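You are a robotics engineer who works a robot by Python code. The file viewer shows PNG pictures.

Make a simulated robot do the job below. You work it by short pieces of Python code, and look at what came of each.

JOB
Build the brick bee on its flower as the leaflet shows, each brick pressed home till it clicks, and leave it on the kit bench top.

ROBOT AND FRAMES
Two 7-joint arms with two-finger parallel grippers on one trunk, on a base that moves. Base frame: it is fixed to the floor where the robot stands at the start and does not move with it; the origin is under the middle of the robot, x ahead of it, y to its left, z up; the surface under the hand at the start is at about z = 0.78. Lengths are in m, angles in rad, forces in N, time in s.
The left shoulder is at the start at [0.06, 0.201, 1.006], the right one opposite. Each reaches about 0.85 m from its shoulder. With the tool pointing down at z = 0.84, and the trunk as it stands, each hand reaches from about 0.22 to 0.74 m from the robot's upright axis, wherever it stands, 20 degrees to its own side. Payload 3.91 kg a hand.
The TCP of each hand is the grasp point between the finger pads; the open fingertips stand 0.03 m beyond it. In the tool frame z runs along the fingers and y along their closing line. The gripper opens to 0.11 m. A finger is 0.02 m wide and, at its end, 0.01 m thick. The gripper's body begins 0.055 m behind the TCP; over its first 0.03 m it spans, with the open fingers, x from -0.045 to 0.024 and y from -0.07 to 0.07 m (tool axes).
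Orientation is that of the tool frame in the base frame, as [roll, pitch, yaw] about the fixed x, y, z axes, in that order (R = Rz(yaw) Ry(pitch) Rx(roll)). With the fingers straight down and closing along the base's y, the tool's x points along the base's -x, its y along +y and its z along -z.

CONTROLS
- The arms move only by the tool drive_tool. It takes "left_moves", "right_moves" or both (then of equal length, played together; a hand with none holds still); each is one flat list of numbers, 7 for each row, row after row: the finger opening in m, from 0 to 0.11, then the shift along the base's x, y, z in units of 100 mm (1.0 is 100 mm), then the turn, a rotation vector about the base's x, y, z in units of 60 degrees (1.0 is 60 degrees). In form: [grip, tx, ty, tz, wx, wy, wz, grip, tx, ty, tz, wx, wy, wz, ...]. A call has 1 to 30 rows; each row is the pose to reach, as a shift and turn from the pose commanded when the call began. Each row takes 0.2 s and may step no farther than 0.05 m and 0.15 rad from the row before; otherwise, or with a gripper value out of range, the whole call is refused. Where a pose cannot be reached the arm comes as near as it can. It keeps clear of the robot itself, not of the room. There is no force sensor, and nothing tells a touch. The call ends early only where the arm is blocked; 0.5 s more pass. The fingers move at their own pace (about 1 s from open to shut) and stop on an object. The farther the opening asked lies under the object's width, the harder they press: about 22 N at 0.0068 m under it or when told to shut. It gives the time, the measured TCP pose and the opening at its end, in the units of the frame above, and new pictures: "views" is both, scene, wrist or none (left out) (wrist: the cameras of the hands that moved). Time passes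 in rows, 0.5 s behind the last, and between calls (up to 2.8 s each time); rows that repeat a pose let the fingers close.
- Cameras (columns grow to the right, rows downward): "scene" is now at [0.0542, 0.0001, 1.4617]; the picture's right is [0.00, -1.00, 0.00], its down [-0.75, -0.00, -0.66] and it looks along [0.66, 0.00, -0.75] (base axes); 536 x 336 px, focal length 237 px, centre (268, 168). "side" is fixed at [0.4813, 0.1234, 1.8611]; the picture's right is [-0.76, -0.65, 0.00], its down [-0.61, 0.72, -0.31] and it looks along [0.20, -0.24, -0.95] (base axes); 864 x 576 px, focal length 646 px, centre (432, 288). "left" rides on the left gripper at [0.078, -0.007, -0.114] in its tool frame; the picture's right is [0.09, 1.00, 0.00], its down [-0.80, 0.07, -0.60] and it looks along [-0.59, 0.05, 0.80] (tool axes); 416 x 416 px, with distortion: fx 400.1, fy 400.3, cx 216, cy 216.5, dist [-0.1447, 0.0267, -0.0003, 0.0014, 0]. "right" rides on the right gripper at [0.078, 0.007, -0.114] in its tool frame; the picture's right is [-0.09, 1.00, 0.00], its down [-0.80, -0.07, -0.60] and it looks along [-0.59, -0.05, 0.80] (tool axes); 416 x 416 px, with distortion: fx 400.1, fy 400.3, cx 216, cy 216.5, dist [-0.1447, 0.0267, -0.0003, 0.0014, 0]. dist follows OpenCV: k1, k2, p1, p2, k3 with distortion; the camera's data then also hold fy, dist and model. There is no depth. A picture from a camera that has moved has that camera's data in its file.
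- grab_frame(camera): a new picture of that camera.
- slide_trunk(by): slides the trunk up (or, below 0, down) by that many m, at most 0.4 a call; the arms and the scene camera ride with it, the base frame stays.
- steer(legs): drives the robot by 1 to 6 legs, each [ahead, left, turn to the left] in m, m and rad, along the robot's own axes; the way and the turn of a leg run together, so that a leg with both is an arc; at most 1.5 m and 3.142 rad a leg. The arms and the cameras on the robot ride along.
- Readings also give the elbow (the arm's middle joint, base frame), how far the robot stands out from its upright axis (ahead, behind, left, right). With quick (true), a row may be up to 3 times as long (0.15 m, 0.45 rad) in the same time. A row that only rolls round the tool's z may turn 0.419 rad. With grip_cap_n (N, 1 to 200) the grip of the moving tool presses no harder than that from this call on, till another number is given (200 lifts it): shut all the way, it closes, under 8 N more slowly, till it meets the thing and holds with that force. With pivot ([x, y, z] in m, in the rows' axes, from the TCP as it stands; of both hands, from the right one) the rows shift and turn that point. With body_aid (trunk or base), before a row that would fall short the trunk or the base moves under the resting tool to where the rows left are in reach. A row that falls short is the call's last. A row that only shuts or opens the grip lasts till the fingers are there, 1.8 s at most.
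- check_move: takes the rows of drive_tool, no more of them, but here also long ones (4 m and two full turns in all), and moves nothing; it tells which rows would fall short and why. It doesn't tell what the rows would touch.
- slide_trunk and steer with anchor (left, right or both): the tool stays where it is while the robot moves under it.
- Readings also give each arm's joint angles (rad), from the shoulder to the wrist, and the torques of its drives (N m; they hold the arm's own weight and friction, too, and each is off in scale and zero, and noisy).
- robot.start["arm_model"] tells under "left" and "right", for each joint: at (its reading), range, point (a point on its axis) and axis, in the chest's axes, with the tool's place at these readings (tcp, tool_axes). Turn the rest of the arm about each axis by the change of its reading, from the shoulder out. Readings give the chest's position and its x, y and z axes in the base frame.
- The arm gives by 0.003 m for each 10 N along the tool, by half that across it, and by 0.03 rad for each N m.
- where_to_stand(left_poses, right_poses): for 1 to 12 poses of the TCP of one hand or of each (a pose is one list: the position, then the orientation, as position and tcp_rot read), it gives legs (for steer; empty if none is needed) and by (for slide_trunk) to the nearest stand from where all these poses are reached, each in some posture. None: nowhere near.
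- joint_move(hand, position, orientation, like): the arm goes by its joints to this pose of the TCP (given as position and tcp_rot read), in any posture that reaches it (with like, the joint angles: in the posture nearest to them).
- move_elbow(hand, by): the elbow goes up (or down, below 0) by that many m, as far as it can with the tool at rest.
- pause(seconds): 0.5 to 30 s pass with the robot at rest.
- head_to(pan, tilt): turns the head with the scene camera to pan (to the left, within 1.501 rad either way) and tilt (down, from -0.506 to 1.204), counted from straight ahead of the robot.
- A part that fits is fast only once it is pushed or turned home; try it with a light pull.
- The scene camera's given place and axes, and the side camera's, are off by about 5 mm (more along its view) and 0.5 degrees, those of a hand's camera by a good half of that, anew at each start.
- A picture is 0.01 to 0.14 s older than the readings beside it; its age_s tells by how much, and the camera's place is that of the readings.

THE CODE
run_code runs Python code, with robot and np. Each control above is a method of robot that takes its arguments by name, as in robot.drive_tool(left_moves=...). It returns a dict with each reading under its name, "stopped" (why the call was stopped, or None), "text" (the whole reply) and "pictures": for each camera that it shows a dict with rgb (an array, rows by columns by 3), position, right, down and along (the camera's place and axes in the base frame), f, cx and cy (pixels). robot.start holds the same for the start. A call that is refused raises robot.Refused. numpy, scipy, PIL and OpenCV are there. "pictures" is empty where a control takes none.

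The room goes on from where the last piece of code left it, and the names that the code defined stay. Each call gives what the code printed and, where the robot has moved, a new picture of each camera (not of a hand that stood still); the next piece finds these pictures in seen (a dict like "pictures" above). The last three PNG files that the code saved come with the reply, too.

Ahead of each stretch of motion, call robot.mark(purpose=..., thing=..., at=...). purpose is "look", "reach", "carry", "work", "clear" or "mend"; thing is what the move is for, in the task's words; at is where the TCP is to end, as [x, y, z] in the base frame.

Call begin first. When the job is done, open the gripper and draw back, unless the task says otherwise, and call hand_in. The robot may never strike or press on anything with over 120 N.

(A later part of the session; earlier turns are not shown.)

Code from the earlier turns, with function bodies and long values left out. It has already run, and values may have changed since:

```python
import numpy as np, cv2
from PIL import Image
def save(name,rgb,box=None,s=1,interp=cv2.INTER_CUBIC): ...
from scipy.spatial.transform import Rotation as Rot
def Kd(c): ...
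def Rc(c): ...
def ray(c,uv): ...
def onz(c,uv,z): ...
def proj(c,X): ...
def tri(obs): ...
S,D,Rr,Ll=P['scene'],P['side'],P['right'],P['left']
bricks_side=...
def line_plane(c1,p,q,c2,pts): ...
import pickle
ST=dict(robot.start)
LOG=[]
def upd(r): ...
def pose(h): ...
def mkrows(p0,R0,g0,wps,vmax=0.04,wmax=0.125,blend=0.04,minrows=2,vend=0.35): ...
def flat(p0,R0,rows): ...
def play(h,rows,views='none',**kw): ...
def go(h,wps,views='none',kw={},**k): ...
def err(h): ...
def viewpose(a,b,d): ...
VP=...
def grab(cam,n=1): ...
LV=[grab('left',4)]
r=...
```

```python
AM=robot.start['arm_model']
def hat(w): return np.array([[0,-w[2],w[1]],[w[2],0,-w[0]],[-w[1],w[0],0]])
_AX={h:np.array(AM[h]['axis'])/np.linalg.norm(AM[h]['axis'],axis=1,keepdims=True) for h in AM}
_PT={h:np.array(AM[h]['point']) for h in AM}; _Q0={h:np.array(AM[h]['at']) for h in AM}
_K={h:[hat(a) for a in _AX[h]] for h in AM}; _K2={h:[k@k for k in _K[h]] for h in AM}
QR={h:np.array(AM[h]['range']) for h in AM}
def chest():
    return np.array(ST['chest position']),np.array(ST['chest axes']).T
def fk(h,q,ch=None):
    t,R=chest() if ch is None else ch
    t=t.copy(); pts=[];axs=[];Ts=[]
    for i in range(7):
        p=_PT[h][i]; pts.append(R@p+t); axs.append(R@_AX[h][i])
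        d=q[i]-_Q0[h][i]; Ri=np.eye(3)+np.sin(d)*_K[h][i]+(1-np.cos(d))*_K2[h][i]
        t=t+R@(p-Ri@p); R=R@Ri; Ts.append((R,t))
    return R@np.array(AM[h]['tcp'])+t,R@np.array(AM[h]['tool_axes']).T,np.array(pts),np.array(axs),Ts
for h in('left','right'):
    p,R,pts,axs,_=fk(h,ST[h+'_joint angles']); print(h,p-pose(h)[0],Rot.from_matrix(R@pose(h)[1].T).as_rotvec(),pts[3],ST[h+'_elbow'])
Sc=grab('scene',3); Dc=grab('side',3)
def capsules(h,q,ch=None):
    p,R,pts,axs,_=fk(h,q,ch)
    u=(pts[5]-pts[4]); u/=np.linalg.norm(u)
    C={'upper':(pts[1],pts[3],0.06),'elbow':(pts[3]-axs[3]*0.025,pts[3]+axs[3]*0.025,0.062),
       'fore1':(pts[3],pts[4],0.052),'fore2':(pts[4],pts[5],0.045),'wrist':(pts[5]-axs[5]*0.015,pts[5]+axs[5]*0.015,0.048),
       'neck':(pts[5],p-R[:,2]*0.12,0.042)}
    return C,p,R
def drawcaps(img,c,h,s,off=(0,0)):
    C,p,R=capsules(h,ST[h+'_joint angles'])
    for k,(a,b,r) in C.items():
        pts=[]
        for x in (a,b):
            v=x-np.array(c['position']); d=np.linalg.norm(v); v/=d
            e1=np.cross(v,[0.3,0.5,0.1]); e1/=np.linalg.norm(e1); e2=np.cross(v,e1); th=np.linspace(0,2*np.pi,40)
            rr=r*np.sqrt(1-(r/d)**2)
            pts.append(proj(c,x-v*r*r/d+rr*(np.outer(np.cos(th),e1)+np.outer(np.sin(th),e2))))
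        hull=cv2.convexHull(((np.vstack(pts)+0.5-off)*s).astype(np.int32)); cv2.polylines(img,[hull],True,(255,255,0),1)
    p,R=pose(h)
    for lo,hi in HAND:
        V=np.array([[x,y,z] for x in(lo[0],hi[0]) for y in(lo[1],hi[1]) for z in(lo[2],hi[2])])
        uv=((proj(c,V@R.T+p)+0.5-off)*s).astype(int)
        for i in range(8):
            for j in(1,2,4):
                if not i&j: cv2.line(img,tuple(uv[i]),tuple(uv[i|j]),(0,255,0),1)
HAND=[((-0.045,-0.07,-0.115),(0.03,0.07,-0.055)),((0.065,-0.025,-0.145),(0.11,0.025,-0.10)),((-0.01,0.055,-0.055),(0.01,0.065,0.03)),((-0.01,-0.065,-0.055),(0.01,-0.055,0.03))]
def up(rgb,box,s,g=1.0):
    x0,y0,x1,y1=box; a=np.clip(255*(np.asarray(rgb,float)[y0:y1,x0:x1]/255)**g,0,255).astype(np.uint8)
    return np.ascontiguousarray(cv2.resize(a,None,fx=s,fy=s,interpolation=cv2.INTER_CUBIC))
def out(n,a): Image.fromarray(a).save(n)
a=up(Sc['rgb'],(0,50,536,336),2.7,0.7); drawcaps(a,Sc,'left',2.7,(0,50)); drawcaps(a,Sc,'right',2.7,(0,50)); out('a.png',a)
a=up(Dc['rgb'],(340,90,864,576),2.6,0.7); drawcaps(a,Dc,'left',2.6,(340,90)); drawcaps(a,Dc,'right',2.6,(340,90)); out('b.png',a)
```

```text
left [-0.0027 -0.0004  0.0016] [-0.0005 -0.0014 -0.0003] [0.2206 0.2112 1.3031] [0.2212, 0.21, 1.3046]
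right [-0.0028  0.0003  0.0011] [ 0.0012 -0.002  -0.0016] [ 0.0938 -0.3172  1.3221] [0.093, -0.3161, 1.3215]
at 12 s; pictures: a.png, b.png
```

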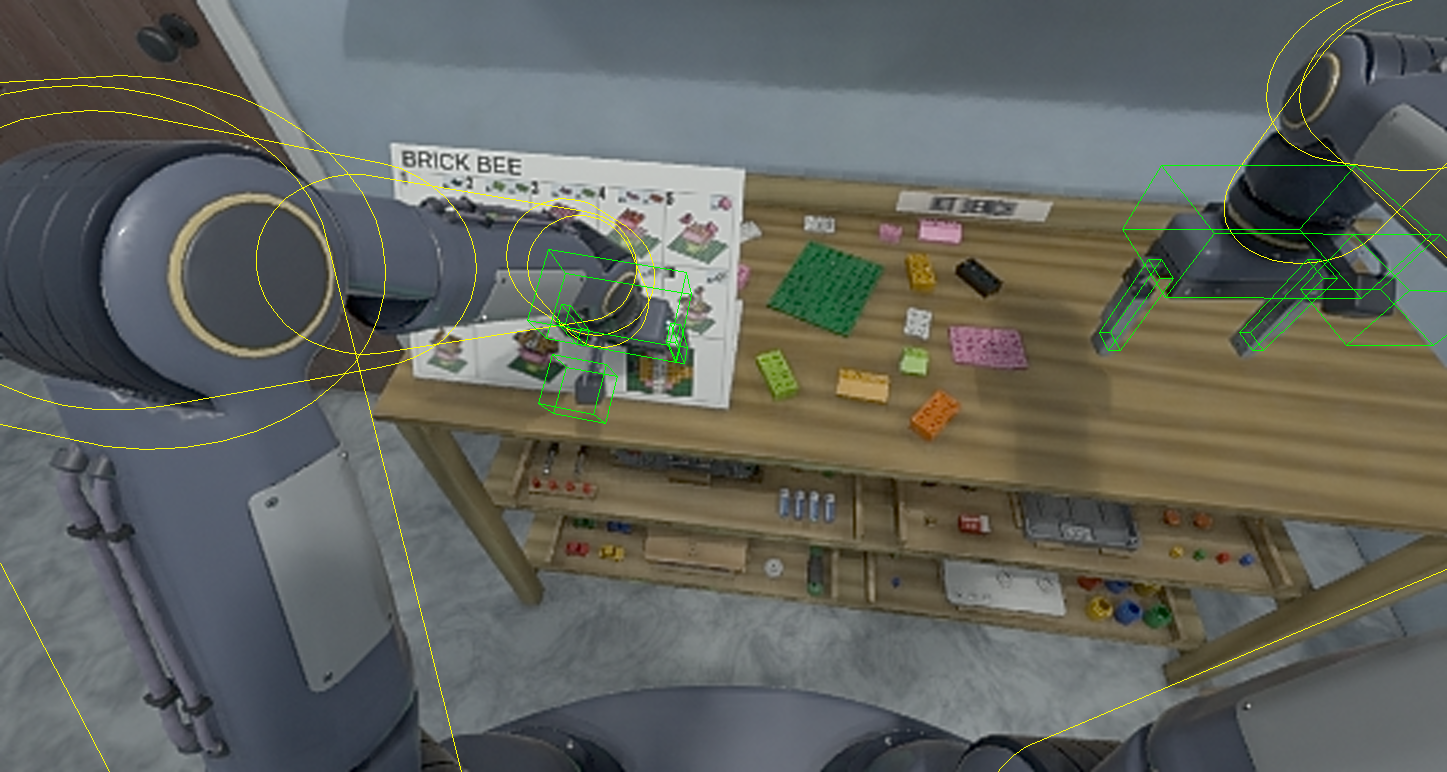

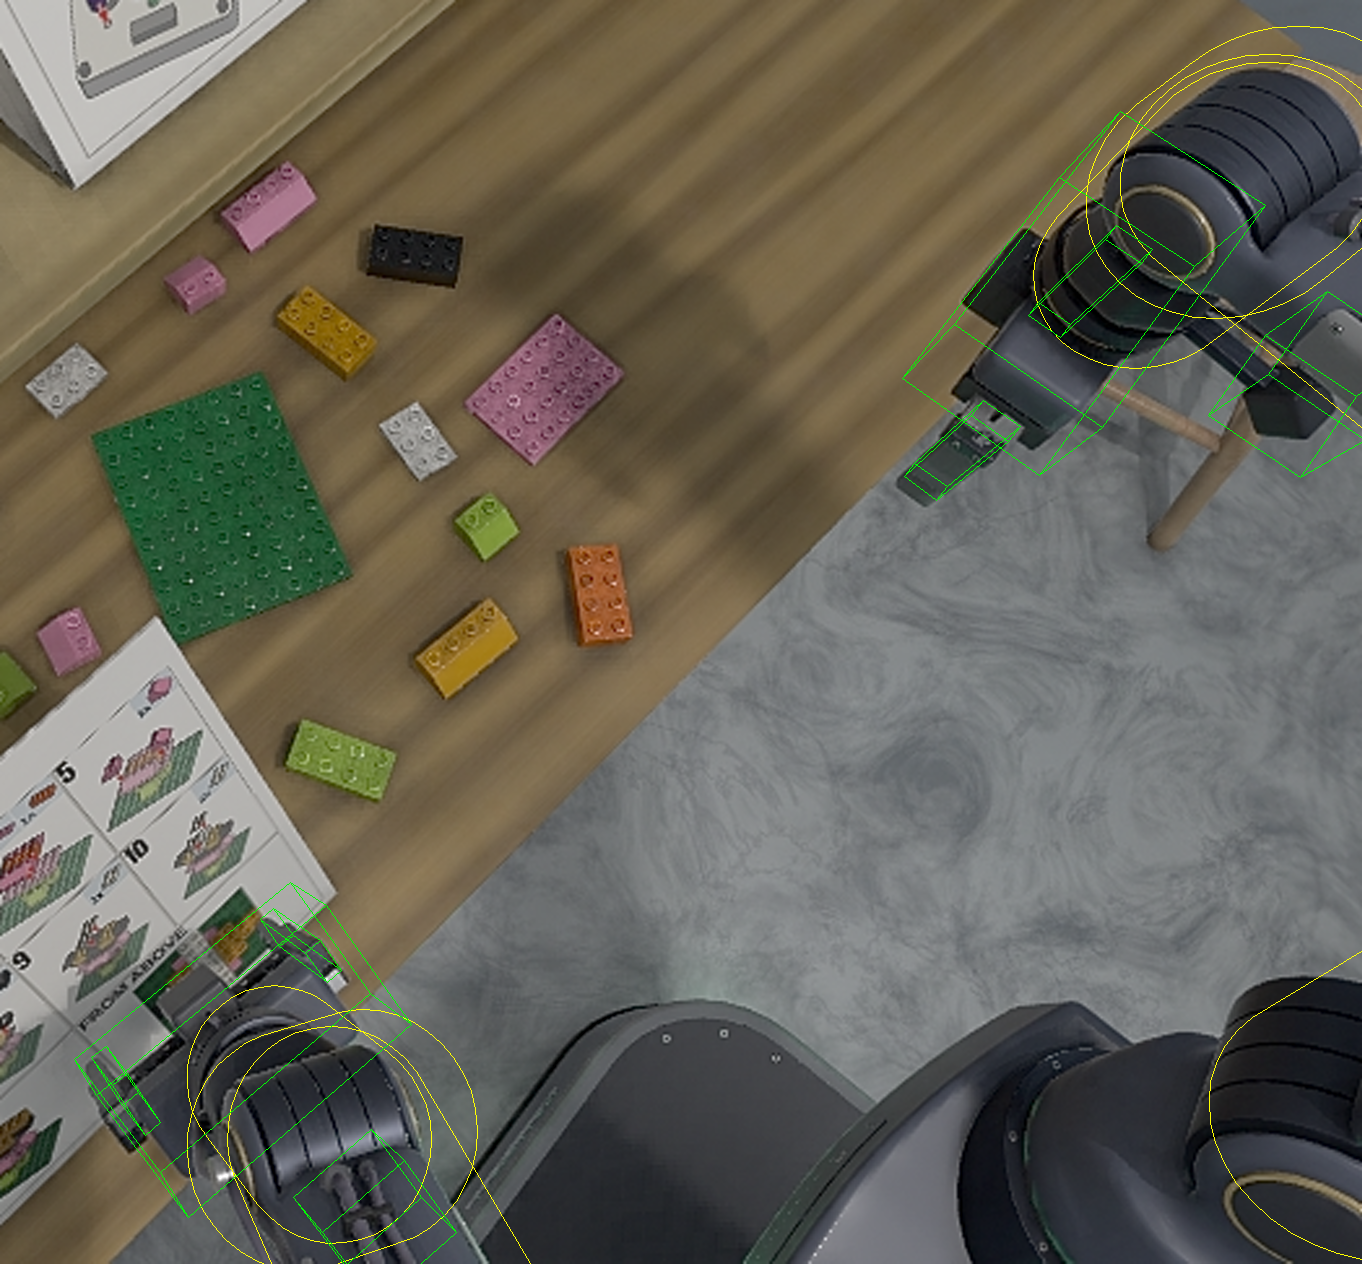

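```python
LIB=r'''
from scipy.optimize import minimize, least_squares
from scipy.ndimage import map_coordinates, gaussian_filter
DIM=dict(P=0.016,H=0.0192,gap=0.0001,sr=0.0048,sh=0.0036,lip=0.0036,ir=0.003)
TYPES={'b24':(4,2,1,0),'b22':(2,2,1,0),'s24':(4,2,1,1),'s22':(2,2,1,1),'p23':(3,2,1/3,0),'p28':(8,2,1/3,0),'p46':(6,4,1/3,0),'p810':(10,8,1/3,0)}
def Rz(a): c,s=np.cos(a),np.sin(a); return np.array([[c,-s,0],[s,c,0],[0,0,1.]])
def Ry(a): c,s=np.cos(a),np.sin(a); return np.array([[c,0,s],[0,1,0],[-s,0,c]])
def Rx(a): c,s=np.cos(a),np.sin(a); return np.array([[1,0,0],[0,c,-s],[0,s,c]])
def T4(R=None,t=None):
    T=np.eye(4)
    if R is not None: T[:3,:3]=R
    if t is not None: T[:3,3]=t
    return T
def Txy(x,y,z,a): return T4(Rz(a),[x,y,z])
def inv(T): return T4(T[:3,:3].T,-T[:3,:3].T@T[:3,3])
def ap(T,X): return np.asarray(X)@T[:3,:3].T+T[:3,3]
def yawof(T): return np.arctan2(T[1,0],T[0,0])
def geom(ty):
    nx,ny,hh,sl=TYPES[ty]; P_=DIM['P']; a=nx*P_/2-DIM['gap']; b=ny*P_/2-DIM['gap']; h=hh*DIM['H']
    prof=[(-b,0),(b,0),(b,h),(0,h),(-b,DIM['lip'])] if sl else [(-b,0),(b,0),(b,h),(-b,h)]
    n=len(prof); V=np.array([[s*a,y,z] for s in(-1,1) for y,z in prof])
    E=[(i,(i+1)%n) for i in range(n)]+[(n+i,n+(i+1)%n) for i in range(n)]+[(i,n+i) for i in range(n)]
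    pl=[[1,0,0,-a],[-1,0,0,-a]]
    for i in range(n):
        (y0,z0),(y1,z1)=prof[i],prof[(i+1)%n]; m=np.array([z1-z0,-(y1-y0)]); m/=np.linalg.norm(m); pl.append([0,m[0],m[1],-(m[0]*y0+m[1]*z0)])
    st=np.array([[(i-(nx-1)/2)*P_,(j-(ny-1)/2)*P_,h] for i in range(nx) for j in range(ny) if not(sl and j==0)])
    return V,E,np.array(pl,float),st
def samples(ty,step=0.002,studs=True):
    V,E,pl,st=geom(ty); X=[];Tn=[];kind=[]
    for i,j in E:
        d=V[j]-V[i]; L=np.linalg.norm(d); n=max(int(L/step),2)
        for t in (np.arange(n)+0.5)/n:
            if min(t,1-t)*L<0.0008: continue
            X.append(V[i]+d*t); Tn.append(d/L); kind.append(0 if max(V[i][2],V[j][2])>0 else 1)
    if studs:
        m=max(int(2*np.pi*DIM['sr']/step),8)
        for c in st:
            for th in np.arange(m)*2*np.pi/m:
                X.append(c+[DIM['sr']*np.cos(th),DIM['sr']*np.sin(th),DIM['sh']]); Tn.append([-np.sin(th),np.cos(th),0]); kind.append(2)
    return np.array(X),np.array(Tn),np.array(kind)
def hit_convex(o,X,pl,eps=0.0003):
    D=X-o; den=D@pl[:,:3].T; num=-(pl[:,:3]@o+pl[:,3]+eps)
    with np.errstate(divide='ignore',invalid='ignore'): t=num/den
    t0=np.where(den<0,t,-np.inf).max(1); t1=np.where(den>0,t,np.inf).min(1)
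    par=((np.abs(den)<1e-12)&(num<0)).any(1)
    return (np.maximum(t0,0)<np.minimum(t1,1))&~par
def hit_studs(o,X,st,grow=0.0):
    if len(st)==0 or len(X)==0: return np.zeros(len(X),bool)
    z0=st[0,2]; z1=z0+DIM['sh']-0.0003; res=np.zeros(len(X),bool); idx=np.where((X[:,2]<z1)&(o[2]>z1))[0]
    if len(idx)==0: return res
    Y=X[idx]; D=o-Y; ta=np.clip((z0-Y[:,2])/D[:,2],0,1); tb=(z1-Y[:,2])/D[:,2]
    A=Y[:,:2]+D[:,:2]*ta[:,None]; B=Y[:,:2]+D[:,:2]*tb[:,None]; AB=B-A
    W=st[None,:,:2]-A[:,None]; t=np.clip((W*AB[:,None]).sum(2)/((AB**2).sum(1)[:,None]+1e-15),0,1)
    res[idx]=(np.linalg.norm(W-t[...,None]*AB[:,None],axis=2)<DIM['sr']+grow).any(1); return res
def boxpl(lo,hi): return np.array([[1,0,0,-hi[0]],[-1,0,0,lo[0]],[0,1,0,-hi[1]],[0,-1,0,lo[1]],[0,0,1,-hi[2]],[0,0,-1,lo[2]]],float)
def visible(c,X,parts,extra=(),mask=None,margin=2):
    o=np.array(c['position']); ok=((X-o)@Rc(c)[:,2])>0.02
    uv=proj(c,X); Hh,W=c['rgb'].shape[:2]
    q=(X-o)@Rc(c); ok&=np.hypot(q[:,0],q[:,1])<1.45*np.abs(q[:,2])
    ok&=(uv[:,0]>margin)&(uv[:,0]<W-1-margin)&(uv[:,1]>margin)&(uv[:,1]<Hh-1-margin)
    if mask is not None:
        ii=np.clip(np.round(uv).astype(int),0,[W-1,Hh-1]); ok&=~mask[ii[:,1],ii[:,0]]
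    for ty,T in parts:
        V,E,pl,st=geom(ty); Ti=inv(T); i=np.where(ok)[0]
        if len(i)==0: break
        Xl=ap(Ti,X[i]); ol=ap(Ti,o)
        ok[i[hit_convex(ol,Xl,pl)|hit_studs(ol,Xl,st,0.0003)]]=False
    for pl,T in extra:
        Ti=inv(T); ok&=~hit_convex(ap(Ti,o),ap(Ti,X),pl,0)
    return ok
def model_pts(parts,step=0.002,studs=True):
    X=[];Tn=[];K=[];I=[]
    for n,(ty,T) in enumerate(parts):
        x,t,k=samples(ty,step,studs); X.append(ap(T,x)); Tn.append(t@T[:3,:3].T); K.append(k); I.append(np.full(len(k),n))
    return np.vstack(X),np.vstack(Tn),np.concatenate(K),np.concatenate(I)
def grads(c,sig):
    key=('g',sig)
    if key not in c:
        I=np.sqrt(np.asarray(c['rgb'],float)+6)*16
        c[key]=np.concatenate([gaussian_filter(I,(sig,sig,0),order=(0,1,0)),gaussian_filter(I,(sig,sig,0),order=(1,0,0))],2).astype(np.float32)
    return c[key]
def bil(G,uv):
    Hh,W=G.shape[:2]; u=np.clip(uv[...,0]-PXO,0,W-1.001); v=np.clip(uv[...,1]-PXO,0,Hh-1.001)
    i=v.astype(int); j=u.astype(int); a=(v-i)[...,None]; b=(u-j)[...,None]
    return (G[i,j]*(1-b)+G[i,j+1]*b)*(1-a)+(G[i+1,j]*(1-b)+G[i+1,j+1]*b)*a
PXO=0.5
def normals(c,X,Tn):
    uv=proj(c,X); d=proj(c,X+Tn*1e-4)-uv; d/=np.linalg.norm(d,axis=1,keepdims=True)+1e-12
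    return uv,np.c_[-d[:,1],d[:,0]]
def gmag(G,uv,n):
    g=bil(G,uv); return np.linalg.norm(g[...,:3]*n[...,0:1]+g[...,3:]*n[...,1:2],axis=-1)
def dT(v,cen):
    R=Rot.from_rotvec(v[3:6]).as_matrix(); return T4(R,cen-R@cen+v[:3])
def coarse(c,X,Tn,cen,rng=0.008,st=0.002,arng=0.15,ast=0.04,sig=1.5,w=None):
    G=grads(c,sig); best=[]; g=np.arange(-rng,rng+1e-9,st); off=np.array([[x,y,0] for x in g for y in g])
    if len(X)>500: i=np.linspace(0,len(X)-1,500).astype(int); X=X[i];Tn=Tn[i]; w=None if w is None else w[i]
    if w is None: w=np.ones(len(X))
    for a in np.arange(-arng,arng+1e-9,ast):
        R=Rz(a); Y=(X-cen)@R.T+cen; uv,n=normals(c,Y,Tn@R.T)
        U=proj(c,(Y[None]+off[:,None]).reshape(-1,3)).reshape(len(off),-1,2)
        s=(np.sqrt(gmag(G,U,n[None])+1)*w).sum(1)/w.sum(); k=s.argmax(); best.append((s[k],off[k,0],off[k,1],a))
    s,x,y,a=max(best); return np.array([x,y,0,0,0,a]),s
def edgefind(c,X,Tn,rad=3,sig=0.8):
    G=grads(c,sig); uv,n=normals(c,X,Tn); s=np.arange(-rad,rad+0.01,0.25)
    m=gmag(G,uv[:,None]+n[:,None]*s[None,:,None],n[:,None])
    ms=(m[:,:-4]+m[:,1:-3]*2+m[:,2:-2]*2+m[:,3:-1]*2+m[:,4:])/8; s=s[2:-2]
    pk=np.zeros_like(ms,bool); pk[:,1:-1]=(ms[:,1:-1]>=ms[:,:-2])&(ms[:,1:-1]>ms[:,2:])
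    sc=np.where(pk,ms*np.exp(-0.5*(s/(rad*0.7))**2),0); k=np.clip(sc.argmax(1),1,len(s)-2); r=np.arange(len(X))
    a,b,d=ms[r,k-1],ms[r,k],ms[r,k+1]; off=s[k]+0.25*np.clip(0.5*(a-d)/(a-2*b+d-1e-9),-1,1)
    w=np.where(sc.max(1)>0,b/(b+8.0),0)*(b>2.0)
    return uv+n*off[:,None],n,w,off
KW=np.array([1.0,0.7,0.35])
def fit(c,parts,dof=(0,1,5),others=(),extra=(),mask=None,step=0.002,studs=True,co=None,rads=(4,3,2,2),kw=None,cen=None,prior=None):
    """rigid fit of parts [(type,T)] to picture c; returns the 4x4 correction and stats"""
    kw=KW if kw is None else np.array(kw); dof=list(dof)
    X0,T0,K,I=model_pts(parts,step,studs); cen=np.mean([T[:3,3] for _,T in parts],0) if cen is None else cen; v=np.zeros(6)
    def vis():
        D=dT(v,cen); return visible(c,ap(D,X0),[(t,D@T) for t,T in parts]+list(others),extra,mask)&(kw[K]>0)
    ok=vis(); sc=0
    if ok.sum()<12: return np.eye(4),dict(n=int(ok.sum()),v=v,rms=9,sd=np.ones(len(dof)),inl=0)
    if co is not None: v,sc=coarse(c,X0[ok],T0[ok],cen,w=kw[K[ok]],**co)
    S_=np.array([1e-3]*3+[0.01]*3)
    for it,rad in enumerate(rads):
        if it<2: ok=vis()
        D=dT(v,cen); X=X0[ok]; q,n,w,off=edgefind(c,ap(D,X),T0[ok]@D[:3,:3].T,rad,1.0 if rad>3 else 0.7); w=w*kw[K[ok]]
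        for k in range(6):
            f=lambda vv:((proj(c,ap(dT(vv,cen),X))-q)*n).sum(1)
            r=f(v); J=np.stack([(f(v+np.eye(6)[d]*S_[d]*0.1)-r)*10 for d in dof],1)
            ww=w/(1+(r/(0.25*rad))**2); A=J.T@(J*ww[:,None])+1e-6*np.eye(len(dof)); b=-J.T@(r*ww)
            if prior is not None:
                pw=np.array([(1.0/prior[d])**2 if d in prior else 0 for d in dof]); A=A+np.diag(pw); b=b-pw*v[dof]/S_[dof]
            v[dof]+=np.linalg.solve(A,b)*S_[dof]
    rms=np.sqrt((ww*r*r).sum()/max(ww.sum(),1e-9))
    return dT(v,cen),dict(n=int(ok.sum()),v=v,rms=rms,sd=np.sqrt(np.diag(np.linalg.inv(A)))*rms*2,inl=float(((np.abs(r)<0.7)&(w>0)).mean()),sc=sc,X=ap(dT(v,cen),X),q=q,nrm=n,w=ww,K=K[ok],I=I[ok],r=r,X0=X)
def draw(img,c,parts,s,off=(0,0),col=(0,255,255),others=(),extra=(),mask=None,step=0.0015,studs=True,rad=1):
    X,Tn,K,I=model_pts(parts,step,studs); ok=visible(c,X,list(parts)+list(others),extra,mask)
    for u in (proj(c,X[ok])-PXO+0.5-np.array(off))*s-0.5: cv2.circle(img,(int(round(u[0]*4)),int(round(u[1]*4))),int(rad*4),col,-1,cv2.LINE_AA,2)
'''
open('lib1.py','w').write(LIB); exec(LIB)
ZT=0.770
d2r=np.pi/180
# name: type, colour, rough yaw (local x = length, slope side = local -y)
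def yaw_from(c,a,b,z=0.789):
    A,B=onz(c,a,z),onz(c,b,z); return np.arctan2(B[1]-A[1],B[0]-A[0])
def cpx(x,y): return (120+x/3,130+y/3)
INIT={'pinkslope4_R':('s24',cpx(988,78),cpx(930,125)),'pink2_R':('s22',cpx(898,200),cpx(872,216)),'black24_R':('b24',cpx(1100,155),cpx(1180,163)),
'yellow24_R':('b24',cpx(1015,222),cpx(1075,275)),'pinkplate':('p46',cpx(1200,347),cpx(1302,245)),'white_R':('p23',cpx(1100,370),cpx(1145,432)),
'limeslope_R':('s22',cpx(1225,463),cpx(1203,480)),'orange':('b24',cpx(1335,522),cpx(1345,607)),'yellowslope4':('s24',cpx(1225,587),cpx(1160,638)),
'lime24_R':('b24',cpx(1015,725),cpx(1100,760)),'green':('p810',cpx(870,622),cpx(768,382)),'white_far':('p23',cpx(692,322),cpx(750,278)),'white_mid':('p23',cpx(608,447),cpx(582,520)),
'blackplate':('p28',cpx(455,505),cpx(565,675)),'pinkslope2_L':('s22',cpx(755,623),cpx(745,595)),'limeslope_L':('s22',cpx(635,662),cpx(655,685)),'yellow24_L1':('b24',cpx(343,610),cpx(298,688)),
'black22':('b22',cpx(520,745),cpx(510,778)),'yellow24_L2':('b24',cpx(390,835),cpx(457,886)),'blackslope':('s22',cpx(240,745),cpx(230,718)),'black24_L':('b24',cpx(185,870),cpx(258,808)),
'white_L':('p23',cpx(215,998),cpx(275,925)),'lime24_L':('b24',cpx(60,900),cpx(113,966)),'pinkslope4_L':('s24',cpx(113,1066),cpx(150,1148))}
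BR={}
for k,(ty,a,b) in INIT.items():
    h=TYPES[ty][2]*DIM['H']; p=onz(D,bricks_side[k],ZT+h*0.6); BR[k]=[ty,Txy(p[0],p[1],ZT,yaw_from(D,a,b))]
Dside=dict(D); Dside['rgb']=np.asarray(D['rgb'],float)
for k in BR:
    ty,T=BR[k]; best=None
    for fl in ((0,np.pi) if ty[0]=='s' else (0,)):
        T1=T@Txy(0,0,0,fl); Dm,st=fit(Dside,[(ty,T1)],co=dict(rng=0.006,st=0.0015,arng=0.16,ast=0.04,sig=0.8),rads=(2,1.5,1.5),kw=(1,0.7,0.6))
        if best is None or st['sc']>best[1]['sc']: best=(Dm@T1,st,fl)
    BR[k][1]=best[0]; print(k,best[0][:2,3],round(yawof(best[0])/d2r,1),round(best[1]['rms'],2),round(best[1]['inl'],2),best[2])
for nm,box in (('a.png',(340,140,600,410)),('b.png',(125,260,390,530))):
    a=up(Dside['rgb'],box,5,0.7); draw(a,Dside,[tuple(v) for v in BR.values()],5,box[:2],step=0.003); out(nm,a)
```

```text
pinkslope4_R [ 0.8466 -0.3411] -97.7 0.28 0.75 3.141592653589793
pink2_R [ 0.8496 -0.2617] 75.2 0.23 0.75 0
black24_R [ 0.7418 -0.3784] -149.3 0.21 0.8 0
yellow24_R [ 0.7519 -0.2908] 178.9 0.23 0.77 0
pinkplate [ 0.6105 -0.3588] -94.7 0.3 0.71 0
white_R [ 0.6537 -0.2708] 163.0 0.26 0.66 0
limeslope_R [ 0.579  -0.2504] -98.4 0.22 0.86 3.141592653589793
orange [ 0.4925 -0.26  ] 135.5 0.23 0.77 0
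yellowslope4 [ 0.5369 -0.1751] -100.1 0.21 0.82 3.141592653589793
lime24_R [ 0.5534 -0.0629] -160.3 0.2 0.85 0
green [ 0.7268 -0.1469] -27.5 0.32 0.71 0
white_far [ 0.8692 -0.1481] -96.4 0.31 0.67 0
white_mid [ 0.8496 -0.0219] 115.5 0.28 0.67 0
blackplate [0.8546 0.0504] 164.5 0.2 0.82 0
pinkslope2_L [ 0.7411 -0.0088] 157.4 0.19 0.83 3.141592653589793
limeslope_L [0.756  0.0409] -6.7 0.21 0.84 3.141592653589793
yellow24_L1 [0.8983 0.1551] 105.3 0.25 0.83 0
black22 [0.7701 0.1296] 112.9 0.29 0.71 0
yellow24_L2 [0.7798 0.1952] -175.6 0.27 0.79 0
blackslope [0.9125 0.2299] 150.1 0.26 0.73 3.141592653589793
black24_L [0.8638 0.2675] -95.2 0.23 0.72 0
white_L [0.8037 0.3052] -85.4 0.32 0.75 0
lime24_L [0.8898 0.3403] 174.0 0.23 0.73 0
pinkslope4_L [0.8029 0.385 ] -18.3 0.27 0.7 3.141592653589793
at 12 s; pictures: a.png, b.png
```

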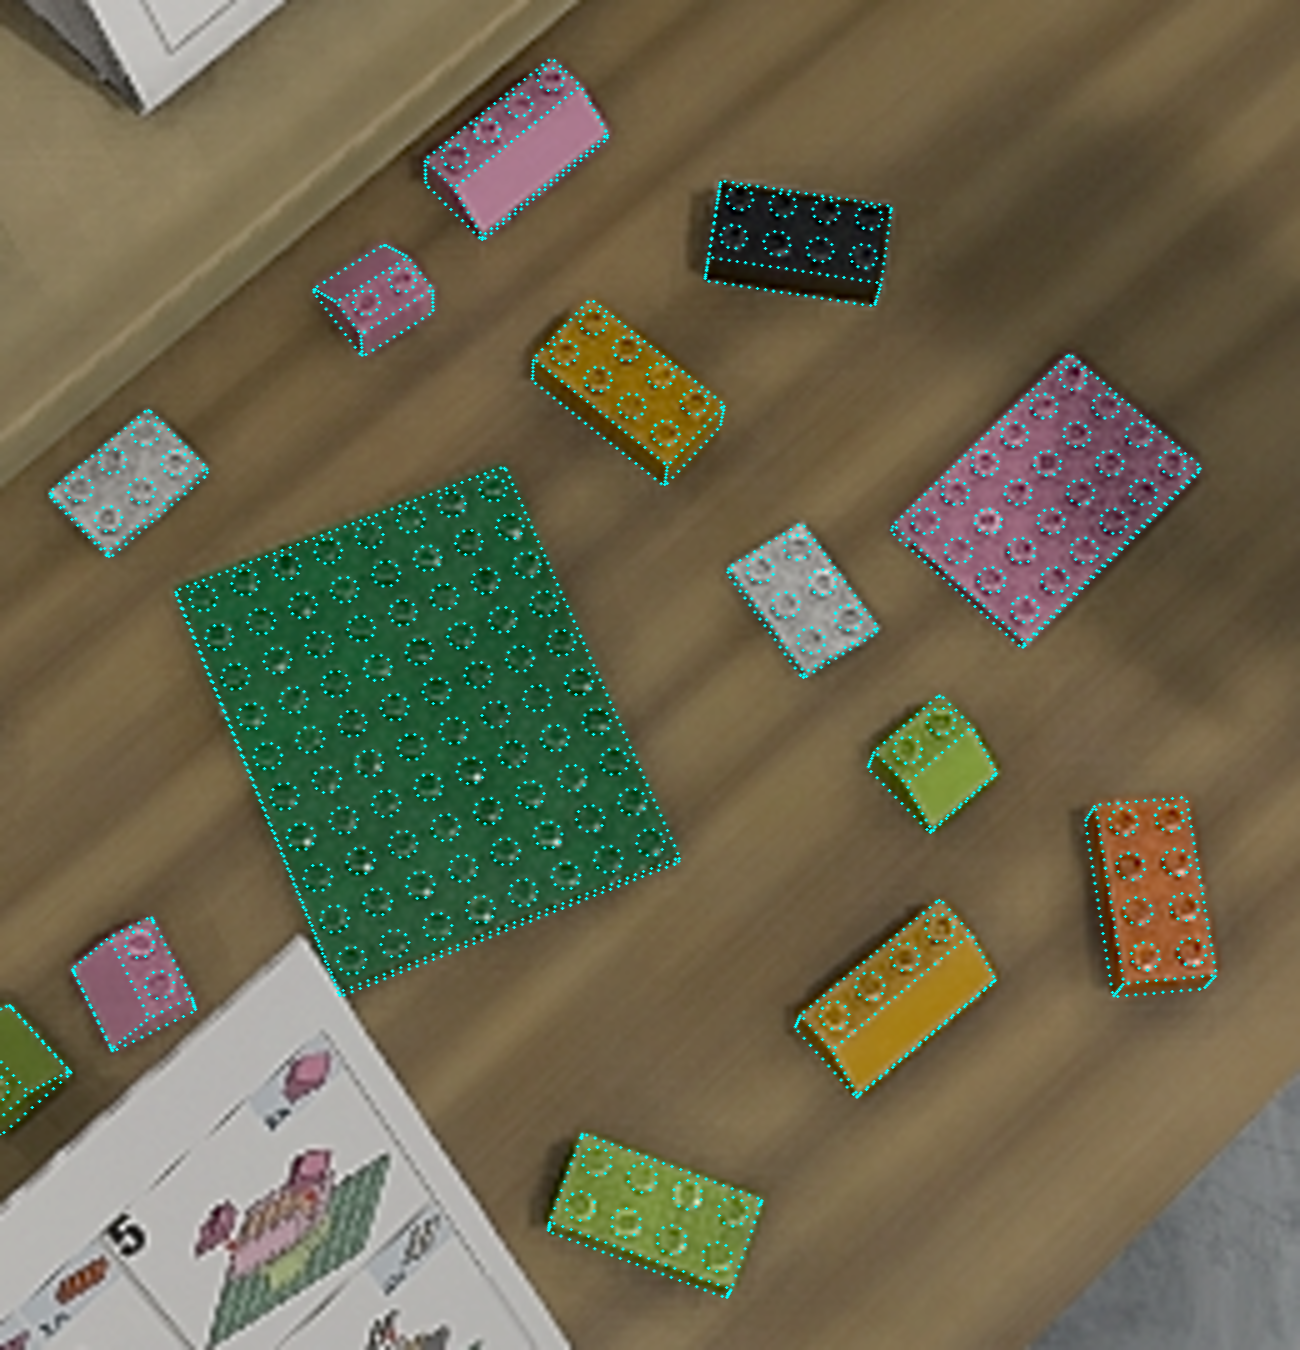

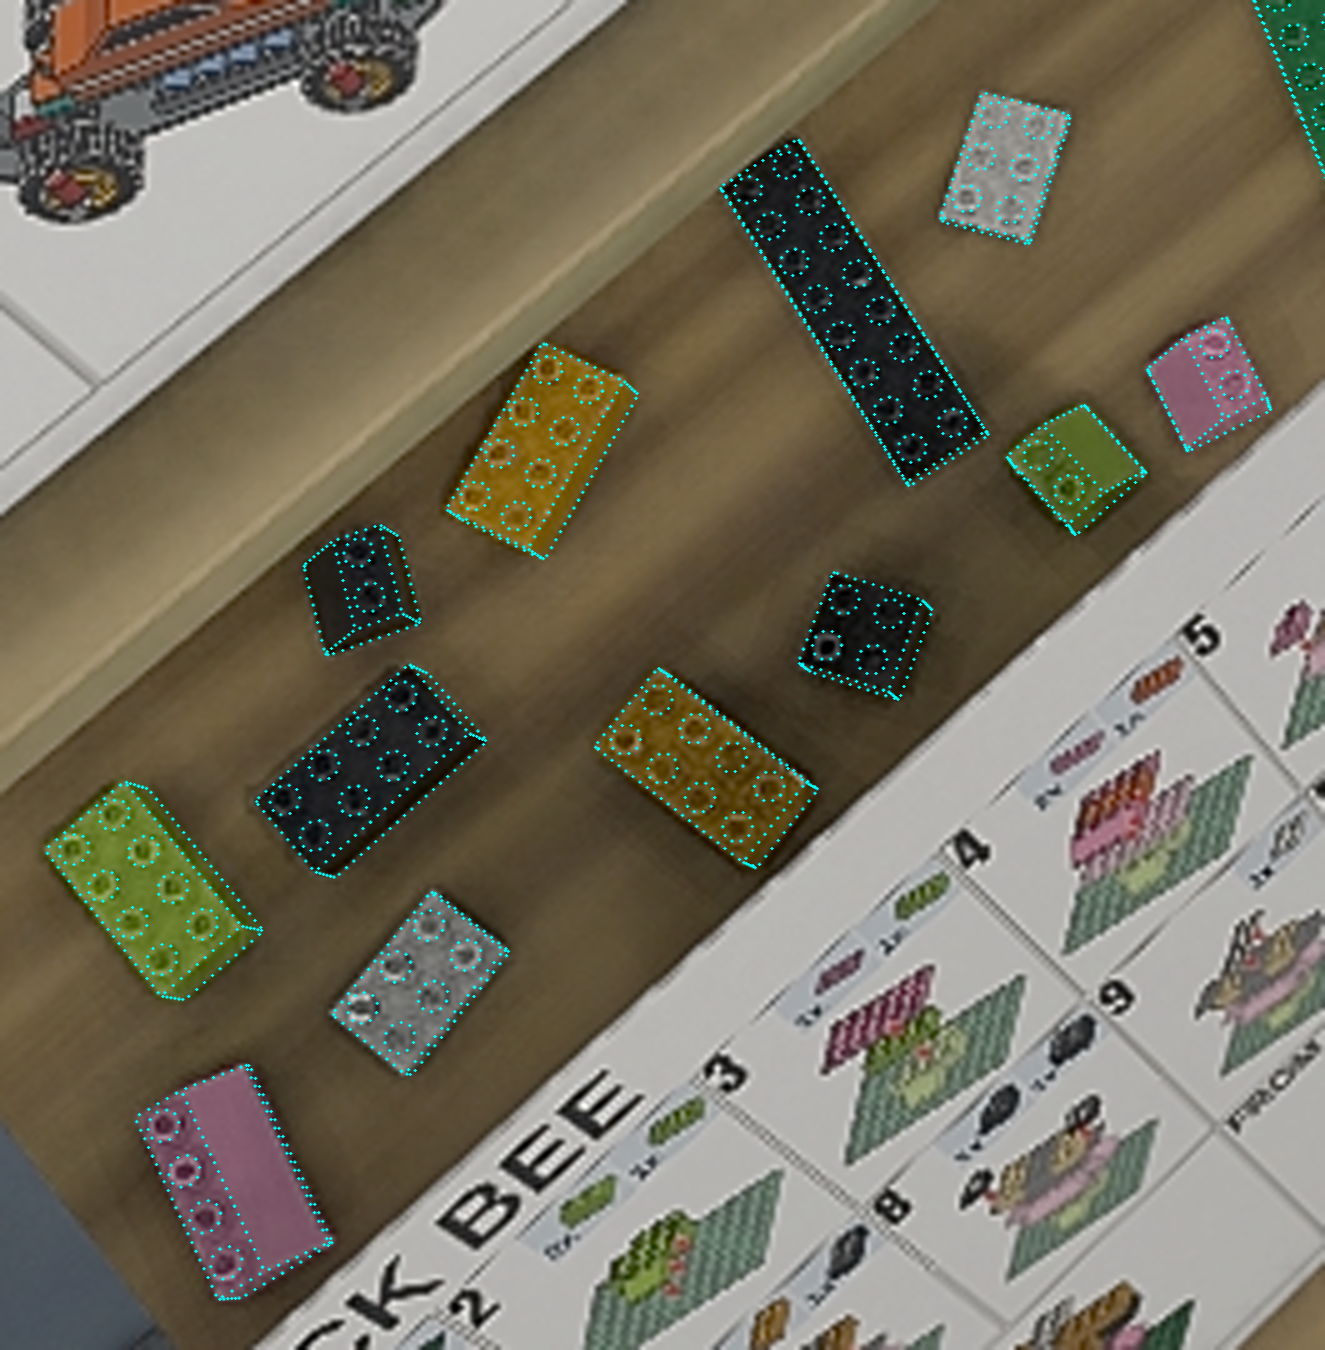

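```python
for h,c_,s in LOG: print(c_[0],s['left_joint angles'],s['left_elbow'],s['chest position'])
r=robot.check_move(left_moves=[0.11,0,-1,0.5,0,0,0]); print({k:v for k,v in r.items() if k!='pictures'})
Hh=DIM['H']
# (key,type,X,Y,level in plates above the table,yaw deg)
MODEL=[('base','p810',0,0,0,0),('stem1','b24',0,0,1,0),('leafA','s22',0,-2,1,0),('leafB','s22',0,2,1,180),('stem2','b24',0,0,4,0),('pplate','p46',0,0,7,0),
('orange','b24',0,0,8,0),('petalA','s24',0,-2,8,0),('petalB','s24',0,2,8,180),('petalC','s22',-3,0,8,-90),('petalD','s22',3,0,8,90),
('legs','b24',0,0,11,0),('bplate','p28',0,0,14,0),('y1','b24',-2,0,15,90),('k1','b24',0,0,15,90),('y2','b24',2,0,15,90),
('tail','s22',-4,0,15,-90),('chin','b22',4,0,15,0),('w1','p23',0,-1.5,18,90),('w2','p23',0,1.5,18,90),('w3','p23',0,-2.5,19,90),('w4','p23',0,2.5,19,90),
('back','s24',-2,0,18,-90),('head','b24',3,0,18,0)]
def mT(m,dz=0): return Txy(m[2]*DIM['P'],m[3]*DIM['P'],m[4]*DIM['H']/3+dz,m[5]*d2r)
MD={m[0]:m for m in MODEL}
def leafcheck(v,pts,keys,box,s=9):
    # pts: left, front, right lower/upper corners of the green plate in the turned picture
    im=LV[v]['rgb'][::-1,::-1]; az,el=-60*d2r,32*d2r
    def und(p):
        K,d=Kd(LV[v]); return cv2.undistortPoints((416-np.array(p,float)).reshape(-1,1,2),K,d).reshape(-1,2)
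    U=und(pts); W=np.array([[-0.08,-0.064,0],[0.08,-0.064,0],[0.08,0.064,0]])
    A=np.linalg.solve(np.c_[W[:,:2],np.ones(3)],U); M=A[:2].T
    sv=np.linalg.svd(M); zdir=sv[0][:,1]*np.sqrt(sv[1][0]**2-sv[1][1]**2); zdir*=np.sign(zdir[1]); M3=np.c_[M,zdir]
    view=np.cross(M3[0],M3[1]); view*=np.sign(view[2])/np.linalg.norm(view)
    parts=[(MD[k][1],mT(MD[k])) for k in keys]; X,Tn,K_,I=model_pts(parts,0.003); o=view*50; ok=np.ones(len(X),bool)
    for ty,T in parts: ok&=~hit_convex(ap(inv(T),o),ap(inv(T),X),geom(ty)[2])
    n=X[ok]@M3.T+A[2]; K,d=Kd(LV[v]); uv=416-cv2.projectPoints(np.c_[n,np.ones(len(n))],np.zeros(3),np.zeros(3),K,d)[0].reshape(-1,2)
    a=up(im,box,s,0.6); b=a.copy()
    for u in (uv-box[:2])*s: cv2.circle(b,(int(u[0]),int(u[1])),1,(0,255,255),-1)
    return np.hstack([a,b])
f=lambda L:[(x/3.5,150+y/3.5) for x,y in L]
ks=[m[0] for m in MODEL]
out('a.png',leafcheck(4,f([(899,719),(1250,806),(1401,645)]),ks,(250,240,410,385),5))
out('b.png',leafcheck(2,f([(364,726),(638,804),(753,687)]),ks[:18],(98,275,222,385),6))
out('c.png',leafcheck(1,f([(249,671),(591,773),(737,625)]),ks[:6],(66,270,216,375),5))
```

```text
[0.6179 0.2447 1.0485] [-0.108, 0.525, -0.068, 1.223, -0.319, 1.021, -0.098] [0.2253, 0.2865, 1.2867] [0.0002, -0.0002, 1.006]
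[0.5997 0.0857 1.0481] [-0.431, 0.614, -0.087, 1.262, -0.426, 1.025, 0.276] [0.2373, 0.2219, 1.2935] [0.0011, -0.0, 1.0057]
[0.5588 0.1006 0.9767] [-0.426, 0.553, -0.133, 1.587, -0.483, 0.763, 0.365] [0.2224, 0.2304, 1.3003] [0.001, -0.0, 1.0057]
[0.5734 0.2902 0.985 ] [0.012, 0.436, -0.08, 1.51, -0.307, 0.789, -0.176] [0.2034, 0.3089, 1.2936] [0.0011, 0.0004, 1.0057]
[0.5401 0.3143 0.905 ] [0.131, 0.459, -0.098, 1.717, -0.302, 0.529, -0.251] [0.2089, 0.3242, 1.2853] [0.0011, 0.0002, 1.0059]
[0.5168 0.1106 0.9045] [-0.515, 0.581, -0.307, 1.841, -0.492, 0.476, 0.422] [0.2212, 0.21, 1.3046] [0.0004, -0.0011, 1.006]
{'stopped': None, 'text': 'every row is in reach', 'every row is in reach': ''}
at 12 s; pictures: scene, side, a.png, b.png, c.png
```

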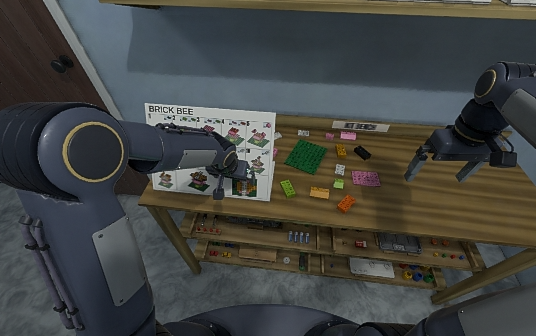

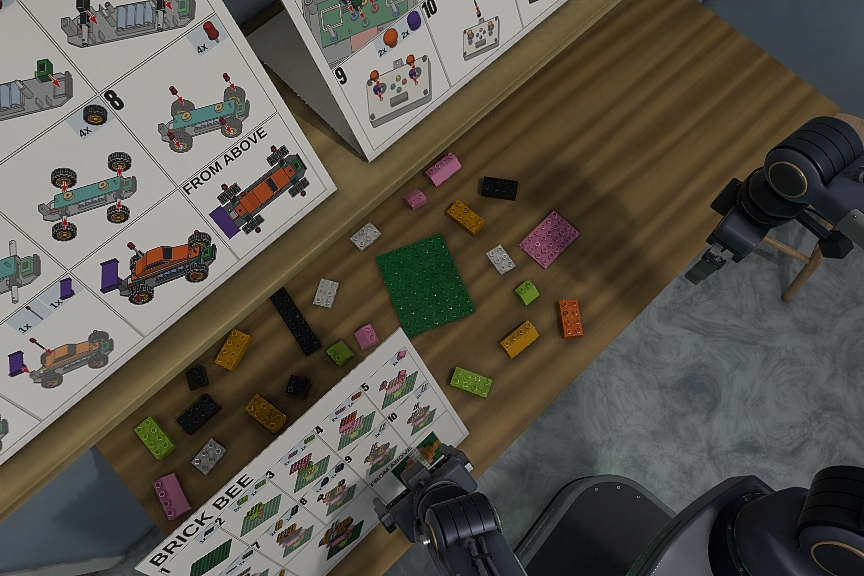

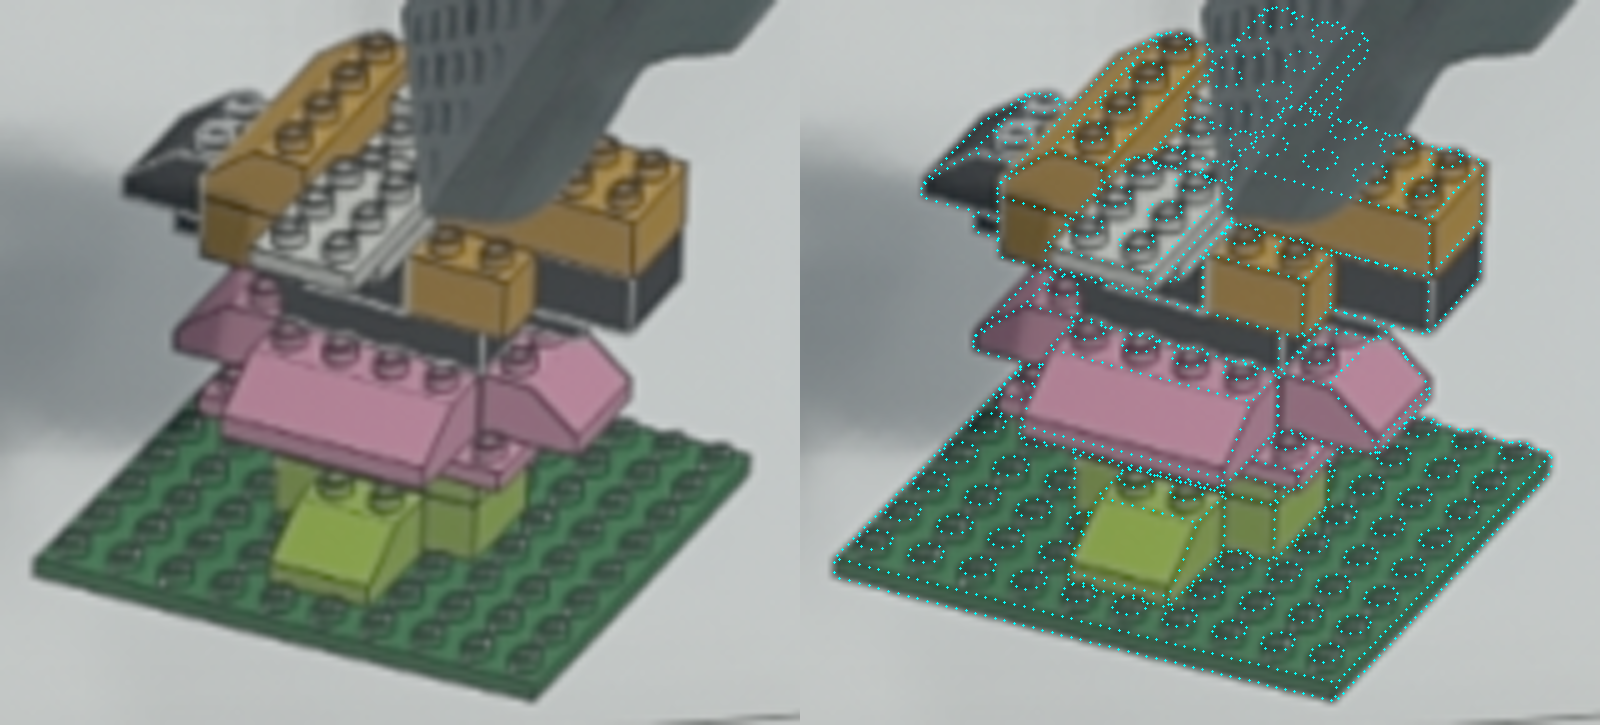

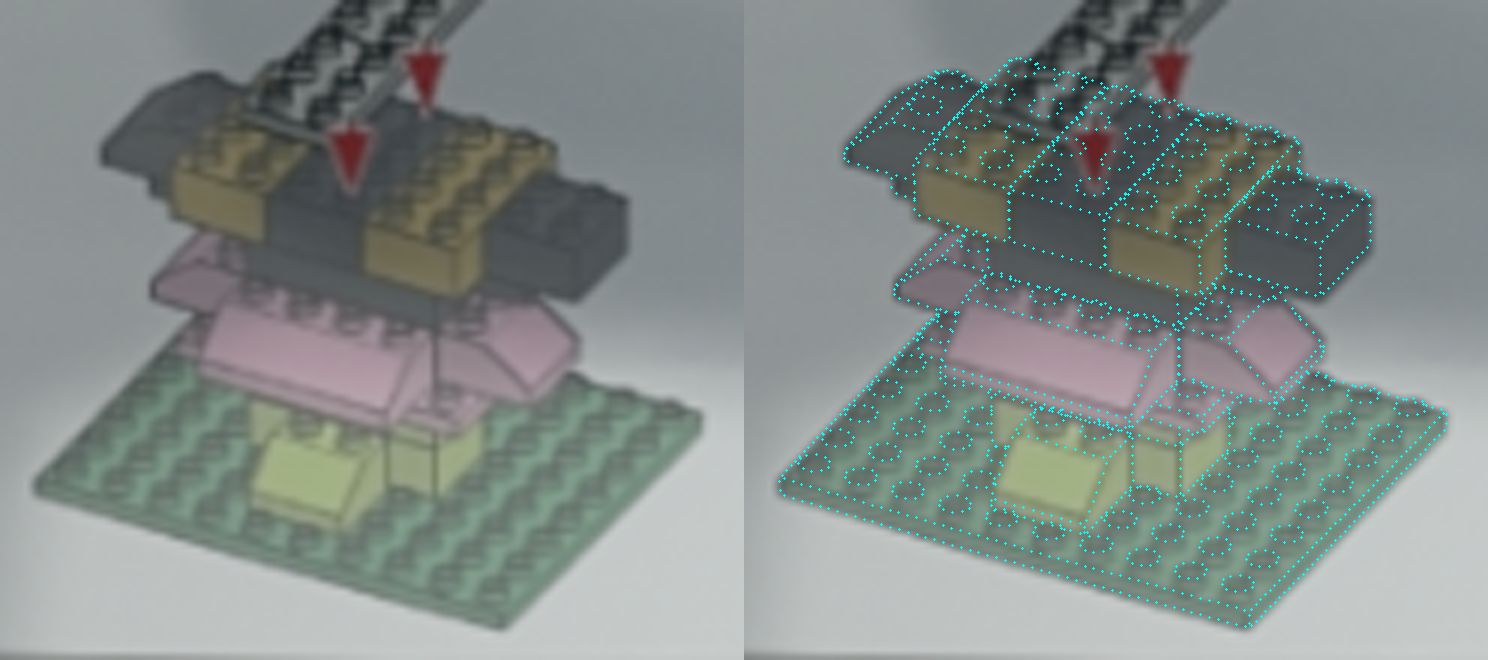

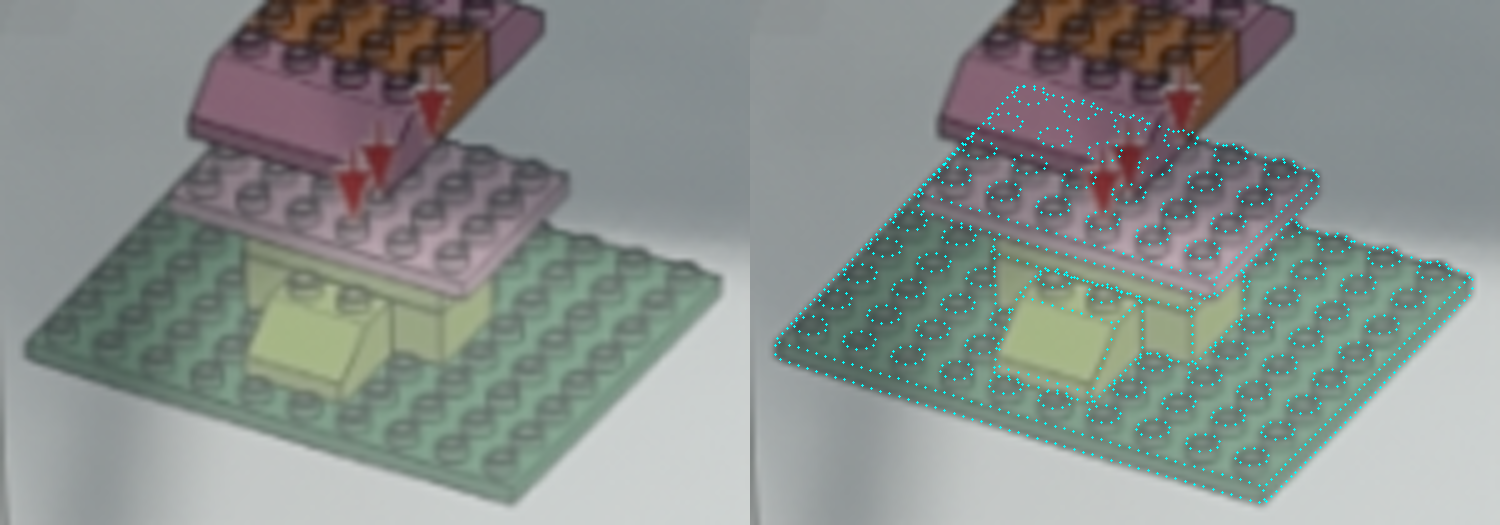

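```python
LIB2=r'''
def jac(pts,axs,p): return np.r_[np.cross(axs,p-pts).T,axs.T]
FKOFF=np.zeros(3)
def ikstep(h,q,p,R,ch=None,qn=None,kn=0.0,W=None,its=6):
    q=np.array(q,float); Wi=np.eye(7) if W is None else np.diag(1/np.array(W))
    for it in range(its):
        p1,R1,pts,axs,_=fk(h,q,ch); e=np.r_[p-p1,Rot.from_matrix(R@R1.T).as_rotvec()]
        J=jac(pts,axs,p1); Jp=Wi@J.T@np.linalg.inv(J@Wi@J.T+1e-5*np.eye(6)); dq=Jp@e
        if qn is not None and it==0: dq=dq+(np.eye(7)-Jp@J)@(kn*(qn-q))
        m=np.abs(dq).max(); q=np.clip(q+dq*min(1,0.3/(m+1e-12)),QR[h][:,0]+0.03,QR[h][:,1]-0.03)
        if it>0 and np.abs(e).max()<2e-4: break
    p1,R1,*_=fk(h,q,ch)
    return q,np.linalg.norm(p-p1)+0.2*Rot.from_matrix(R@R1.T).magnitude()
def simrows(h,q,rows,ch=None,**k):
    Q=[];E=[]
    for p,R,g in rows:
        q,e=ikstep(h,q,p,R,ch,**k); Q.append(q); E.append(e)
    return np.array(Q),np.array(E)
'''
open('lib2.py','w').write(LIB2); exec(LIB2)
q0=np.array(robot.start['left_joint angles']); ps=(np.array(robot.start['left_position']),Rot.from_euler('xyz',robot.start['left_tcp_rot']).as_matrix())
for kn in (0,0.05,0.3):
    q=q0.copy(); p_,R_=ps; print('kn',kn)
    for (h,c_,s) in LOG:
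        rows=mkrows(p_,R_,0.11,[(c_[0],c_[1],0.11)]); Q,E=simrows('left',q,rows,qn=q0,kn=kn); q=Q[-1]; p_,R_=c_
        print((q-np.array(s['left_joint angles'])).round(3))
```

```text
kn 0
[ 0.005  0.014 -0.    -0.014  0.005 -0.002 -0.01 ]
[ 0.009  0.011 -0.    -0.009  0.005 -0.007 -0.013]
[ 0.011  0.012  0.001 -0.011  0.004 -0.005 -0.014]
[ 0.017  0.011  0.009 -0.012  0.002 -0.001 -0.014]
[ 0.011  0.014  0.01  -0.015 -0.     0.001 -0.007]
[ 0.014  0.009  0.01  -0.011 -0.002 -0.002 -0.007]
kn 0.05
[ 0.005  0.014 -0.    -0.014  0.005 -0.002 -0.01 ]
[ 0.009  0.011  0.001 -0.009  0.004 -0.007 -0.013]
[ 0.012  0.012  0.003 -0.011  0.002 -0.005 -0.013]
[ 0.019  0.011  0.011 -0.012  0.001 -0.001 -0.013]
[ 0.011  0.014  0.011 -0.015 -0.001  0.001 -0.006]
[ 0.019  0.008  0.015 -0.011 -0.008 -0.001 -0.002]
kn 0.3
[ 0.005  0.014  0.    -0.014  0.005 -0.002 -0.01 ]
[ 0.011  0.011  0.004 -0.009  0.002 -0.007 -0.011]
[ 0.016  0.012  0.008 -0.011 -0.002 -0.004 -0.011]
[ 0.017  0.011  0.008 -0.012  0.003 -0.001 -0.014]
[ 0.009  0.014  0.008 -0.015  0.002  0.    -0.008]
[ 0.03   0.006  0.03  -0.011 -0.025  0.002  0.011]
at 12 s; pictures: none, as the robot has not moved
```

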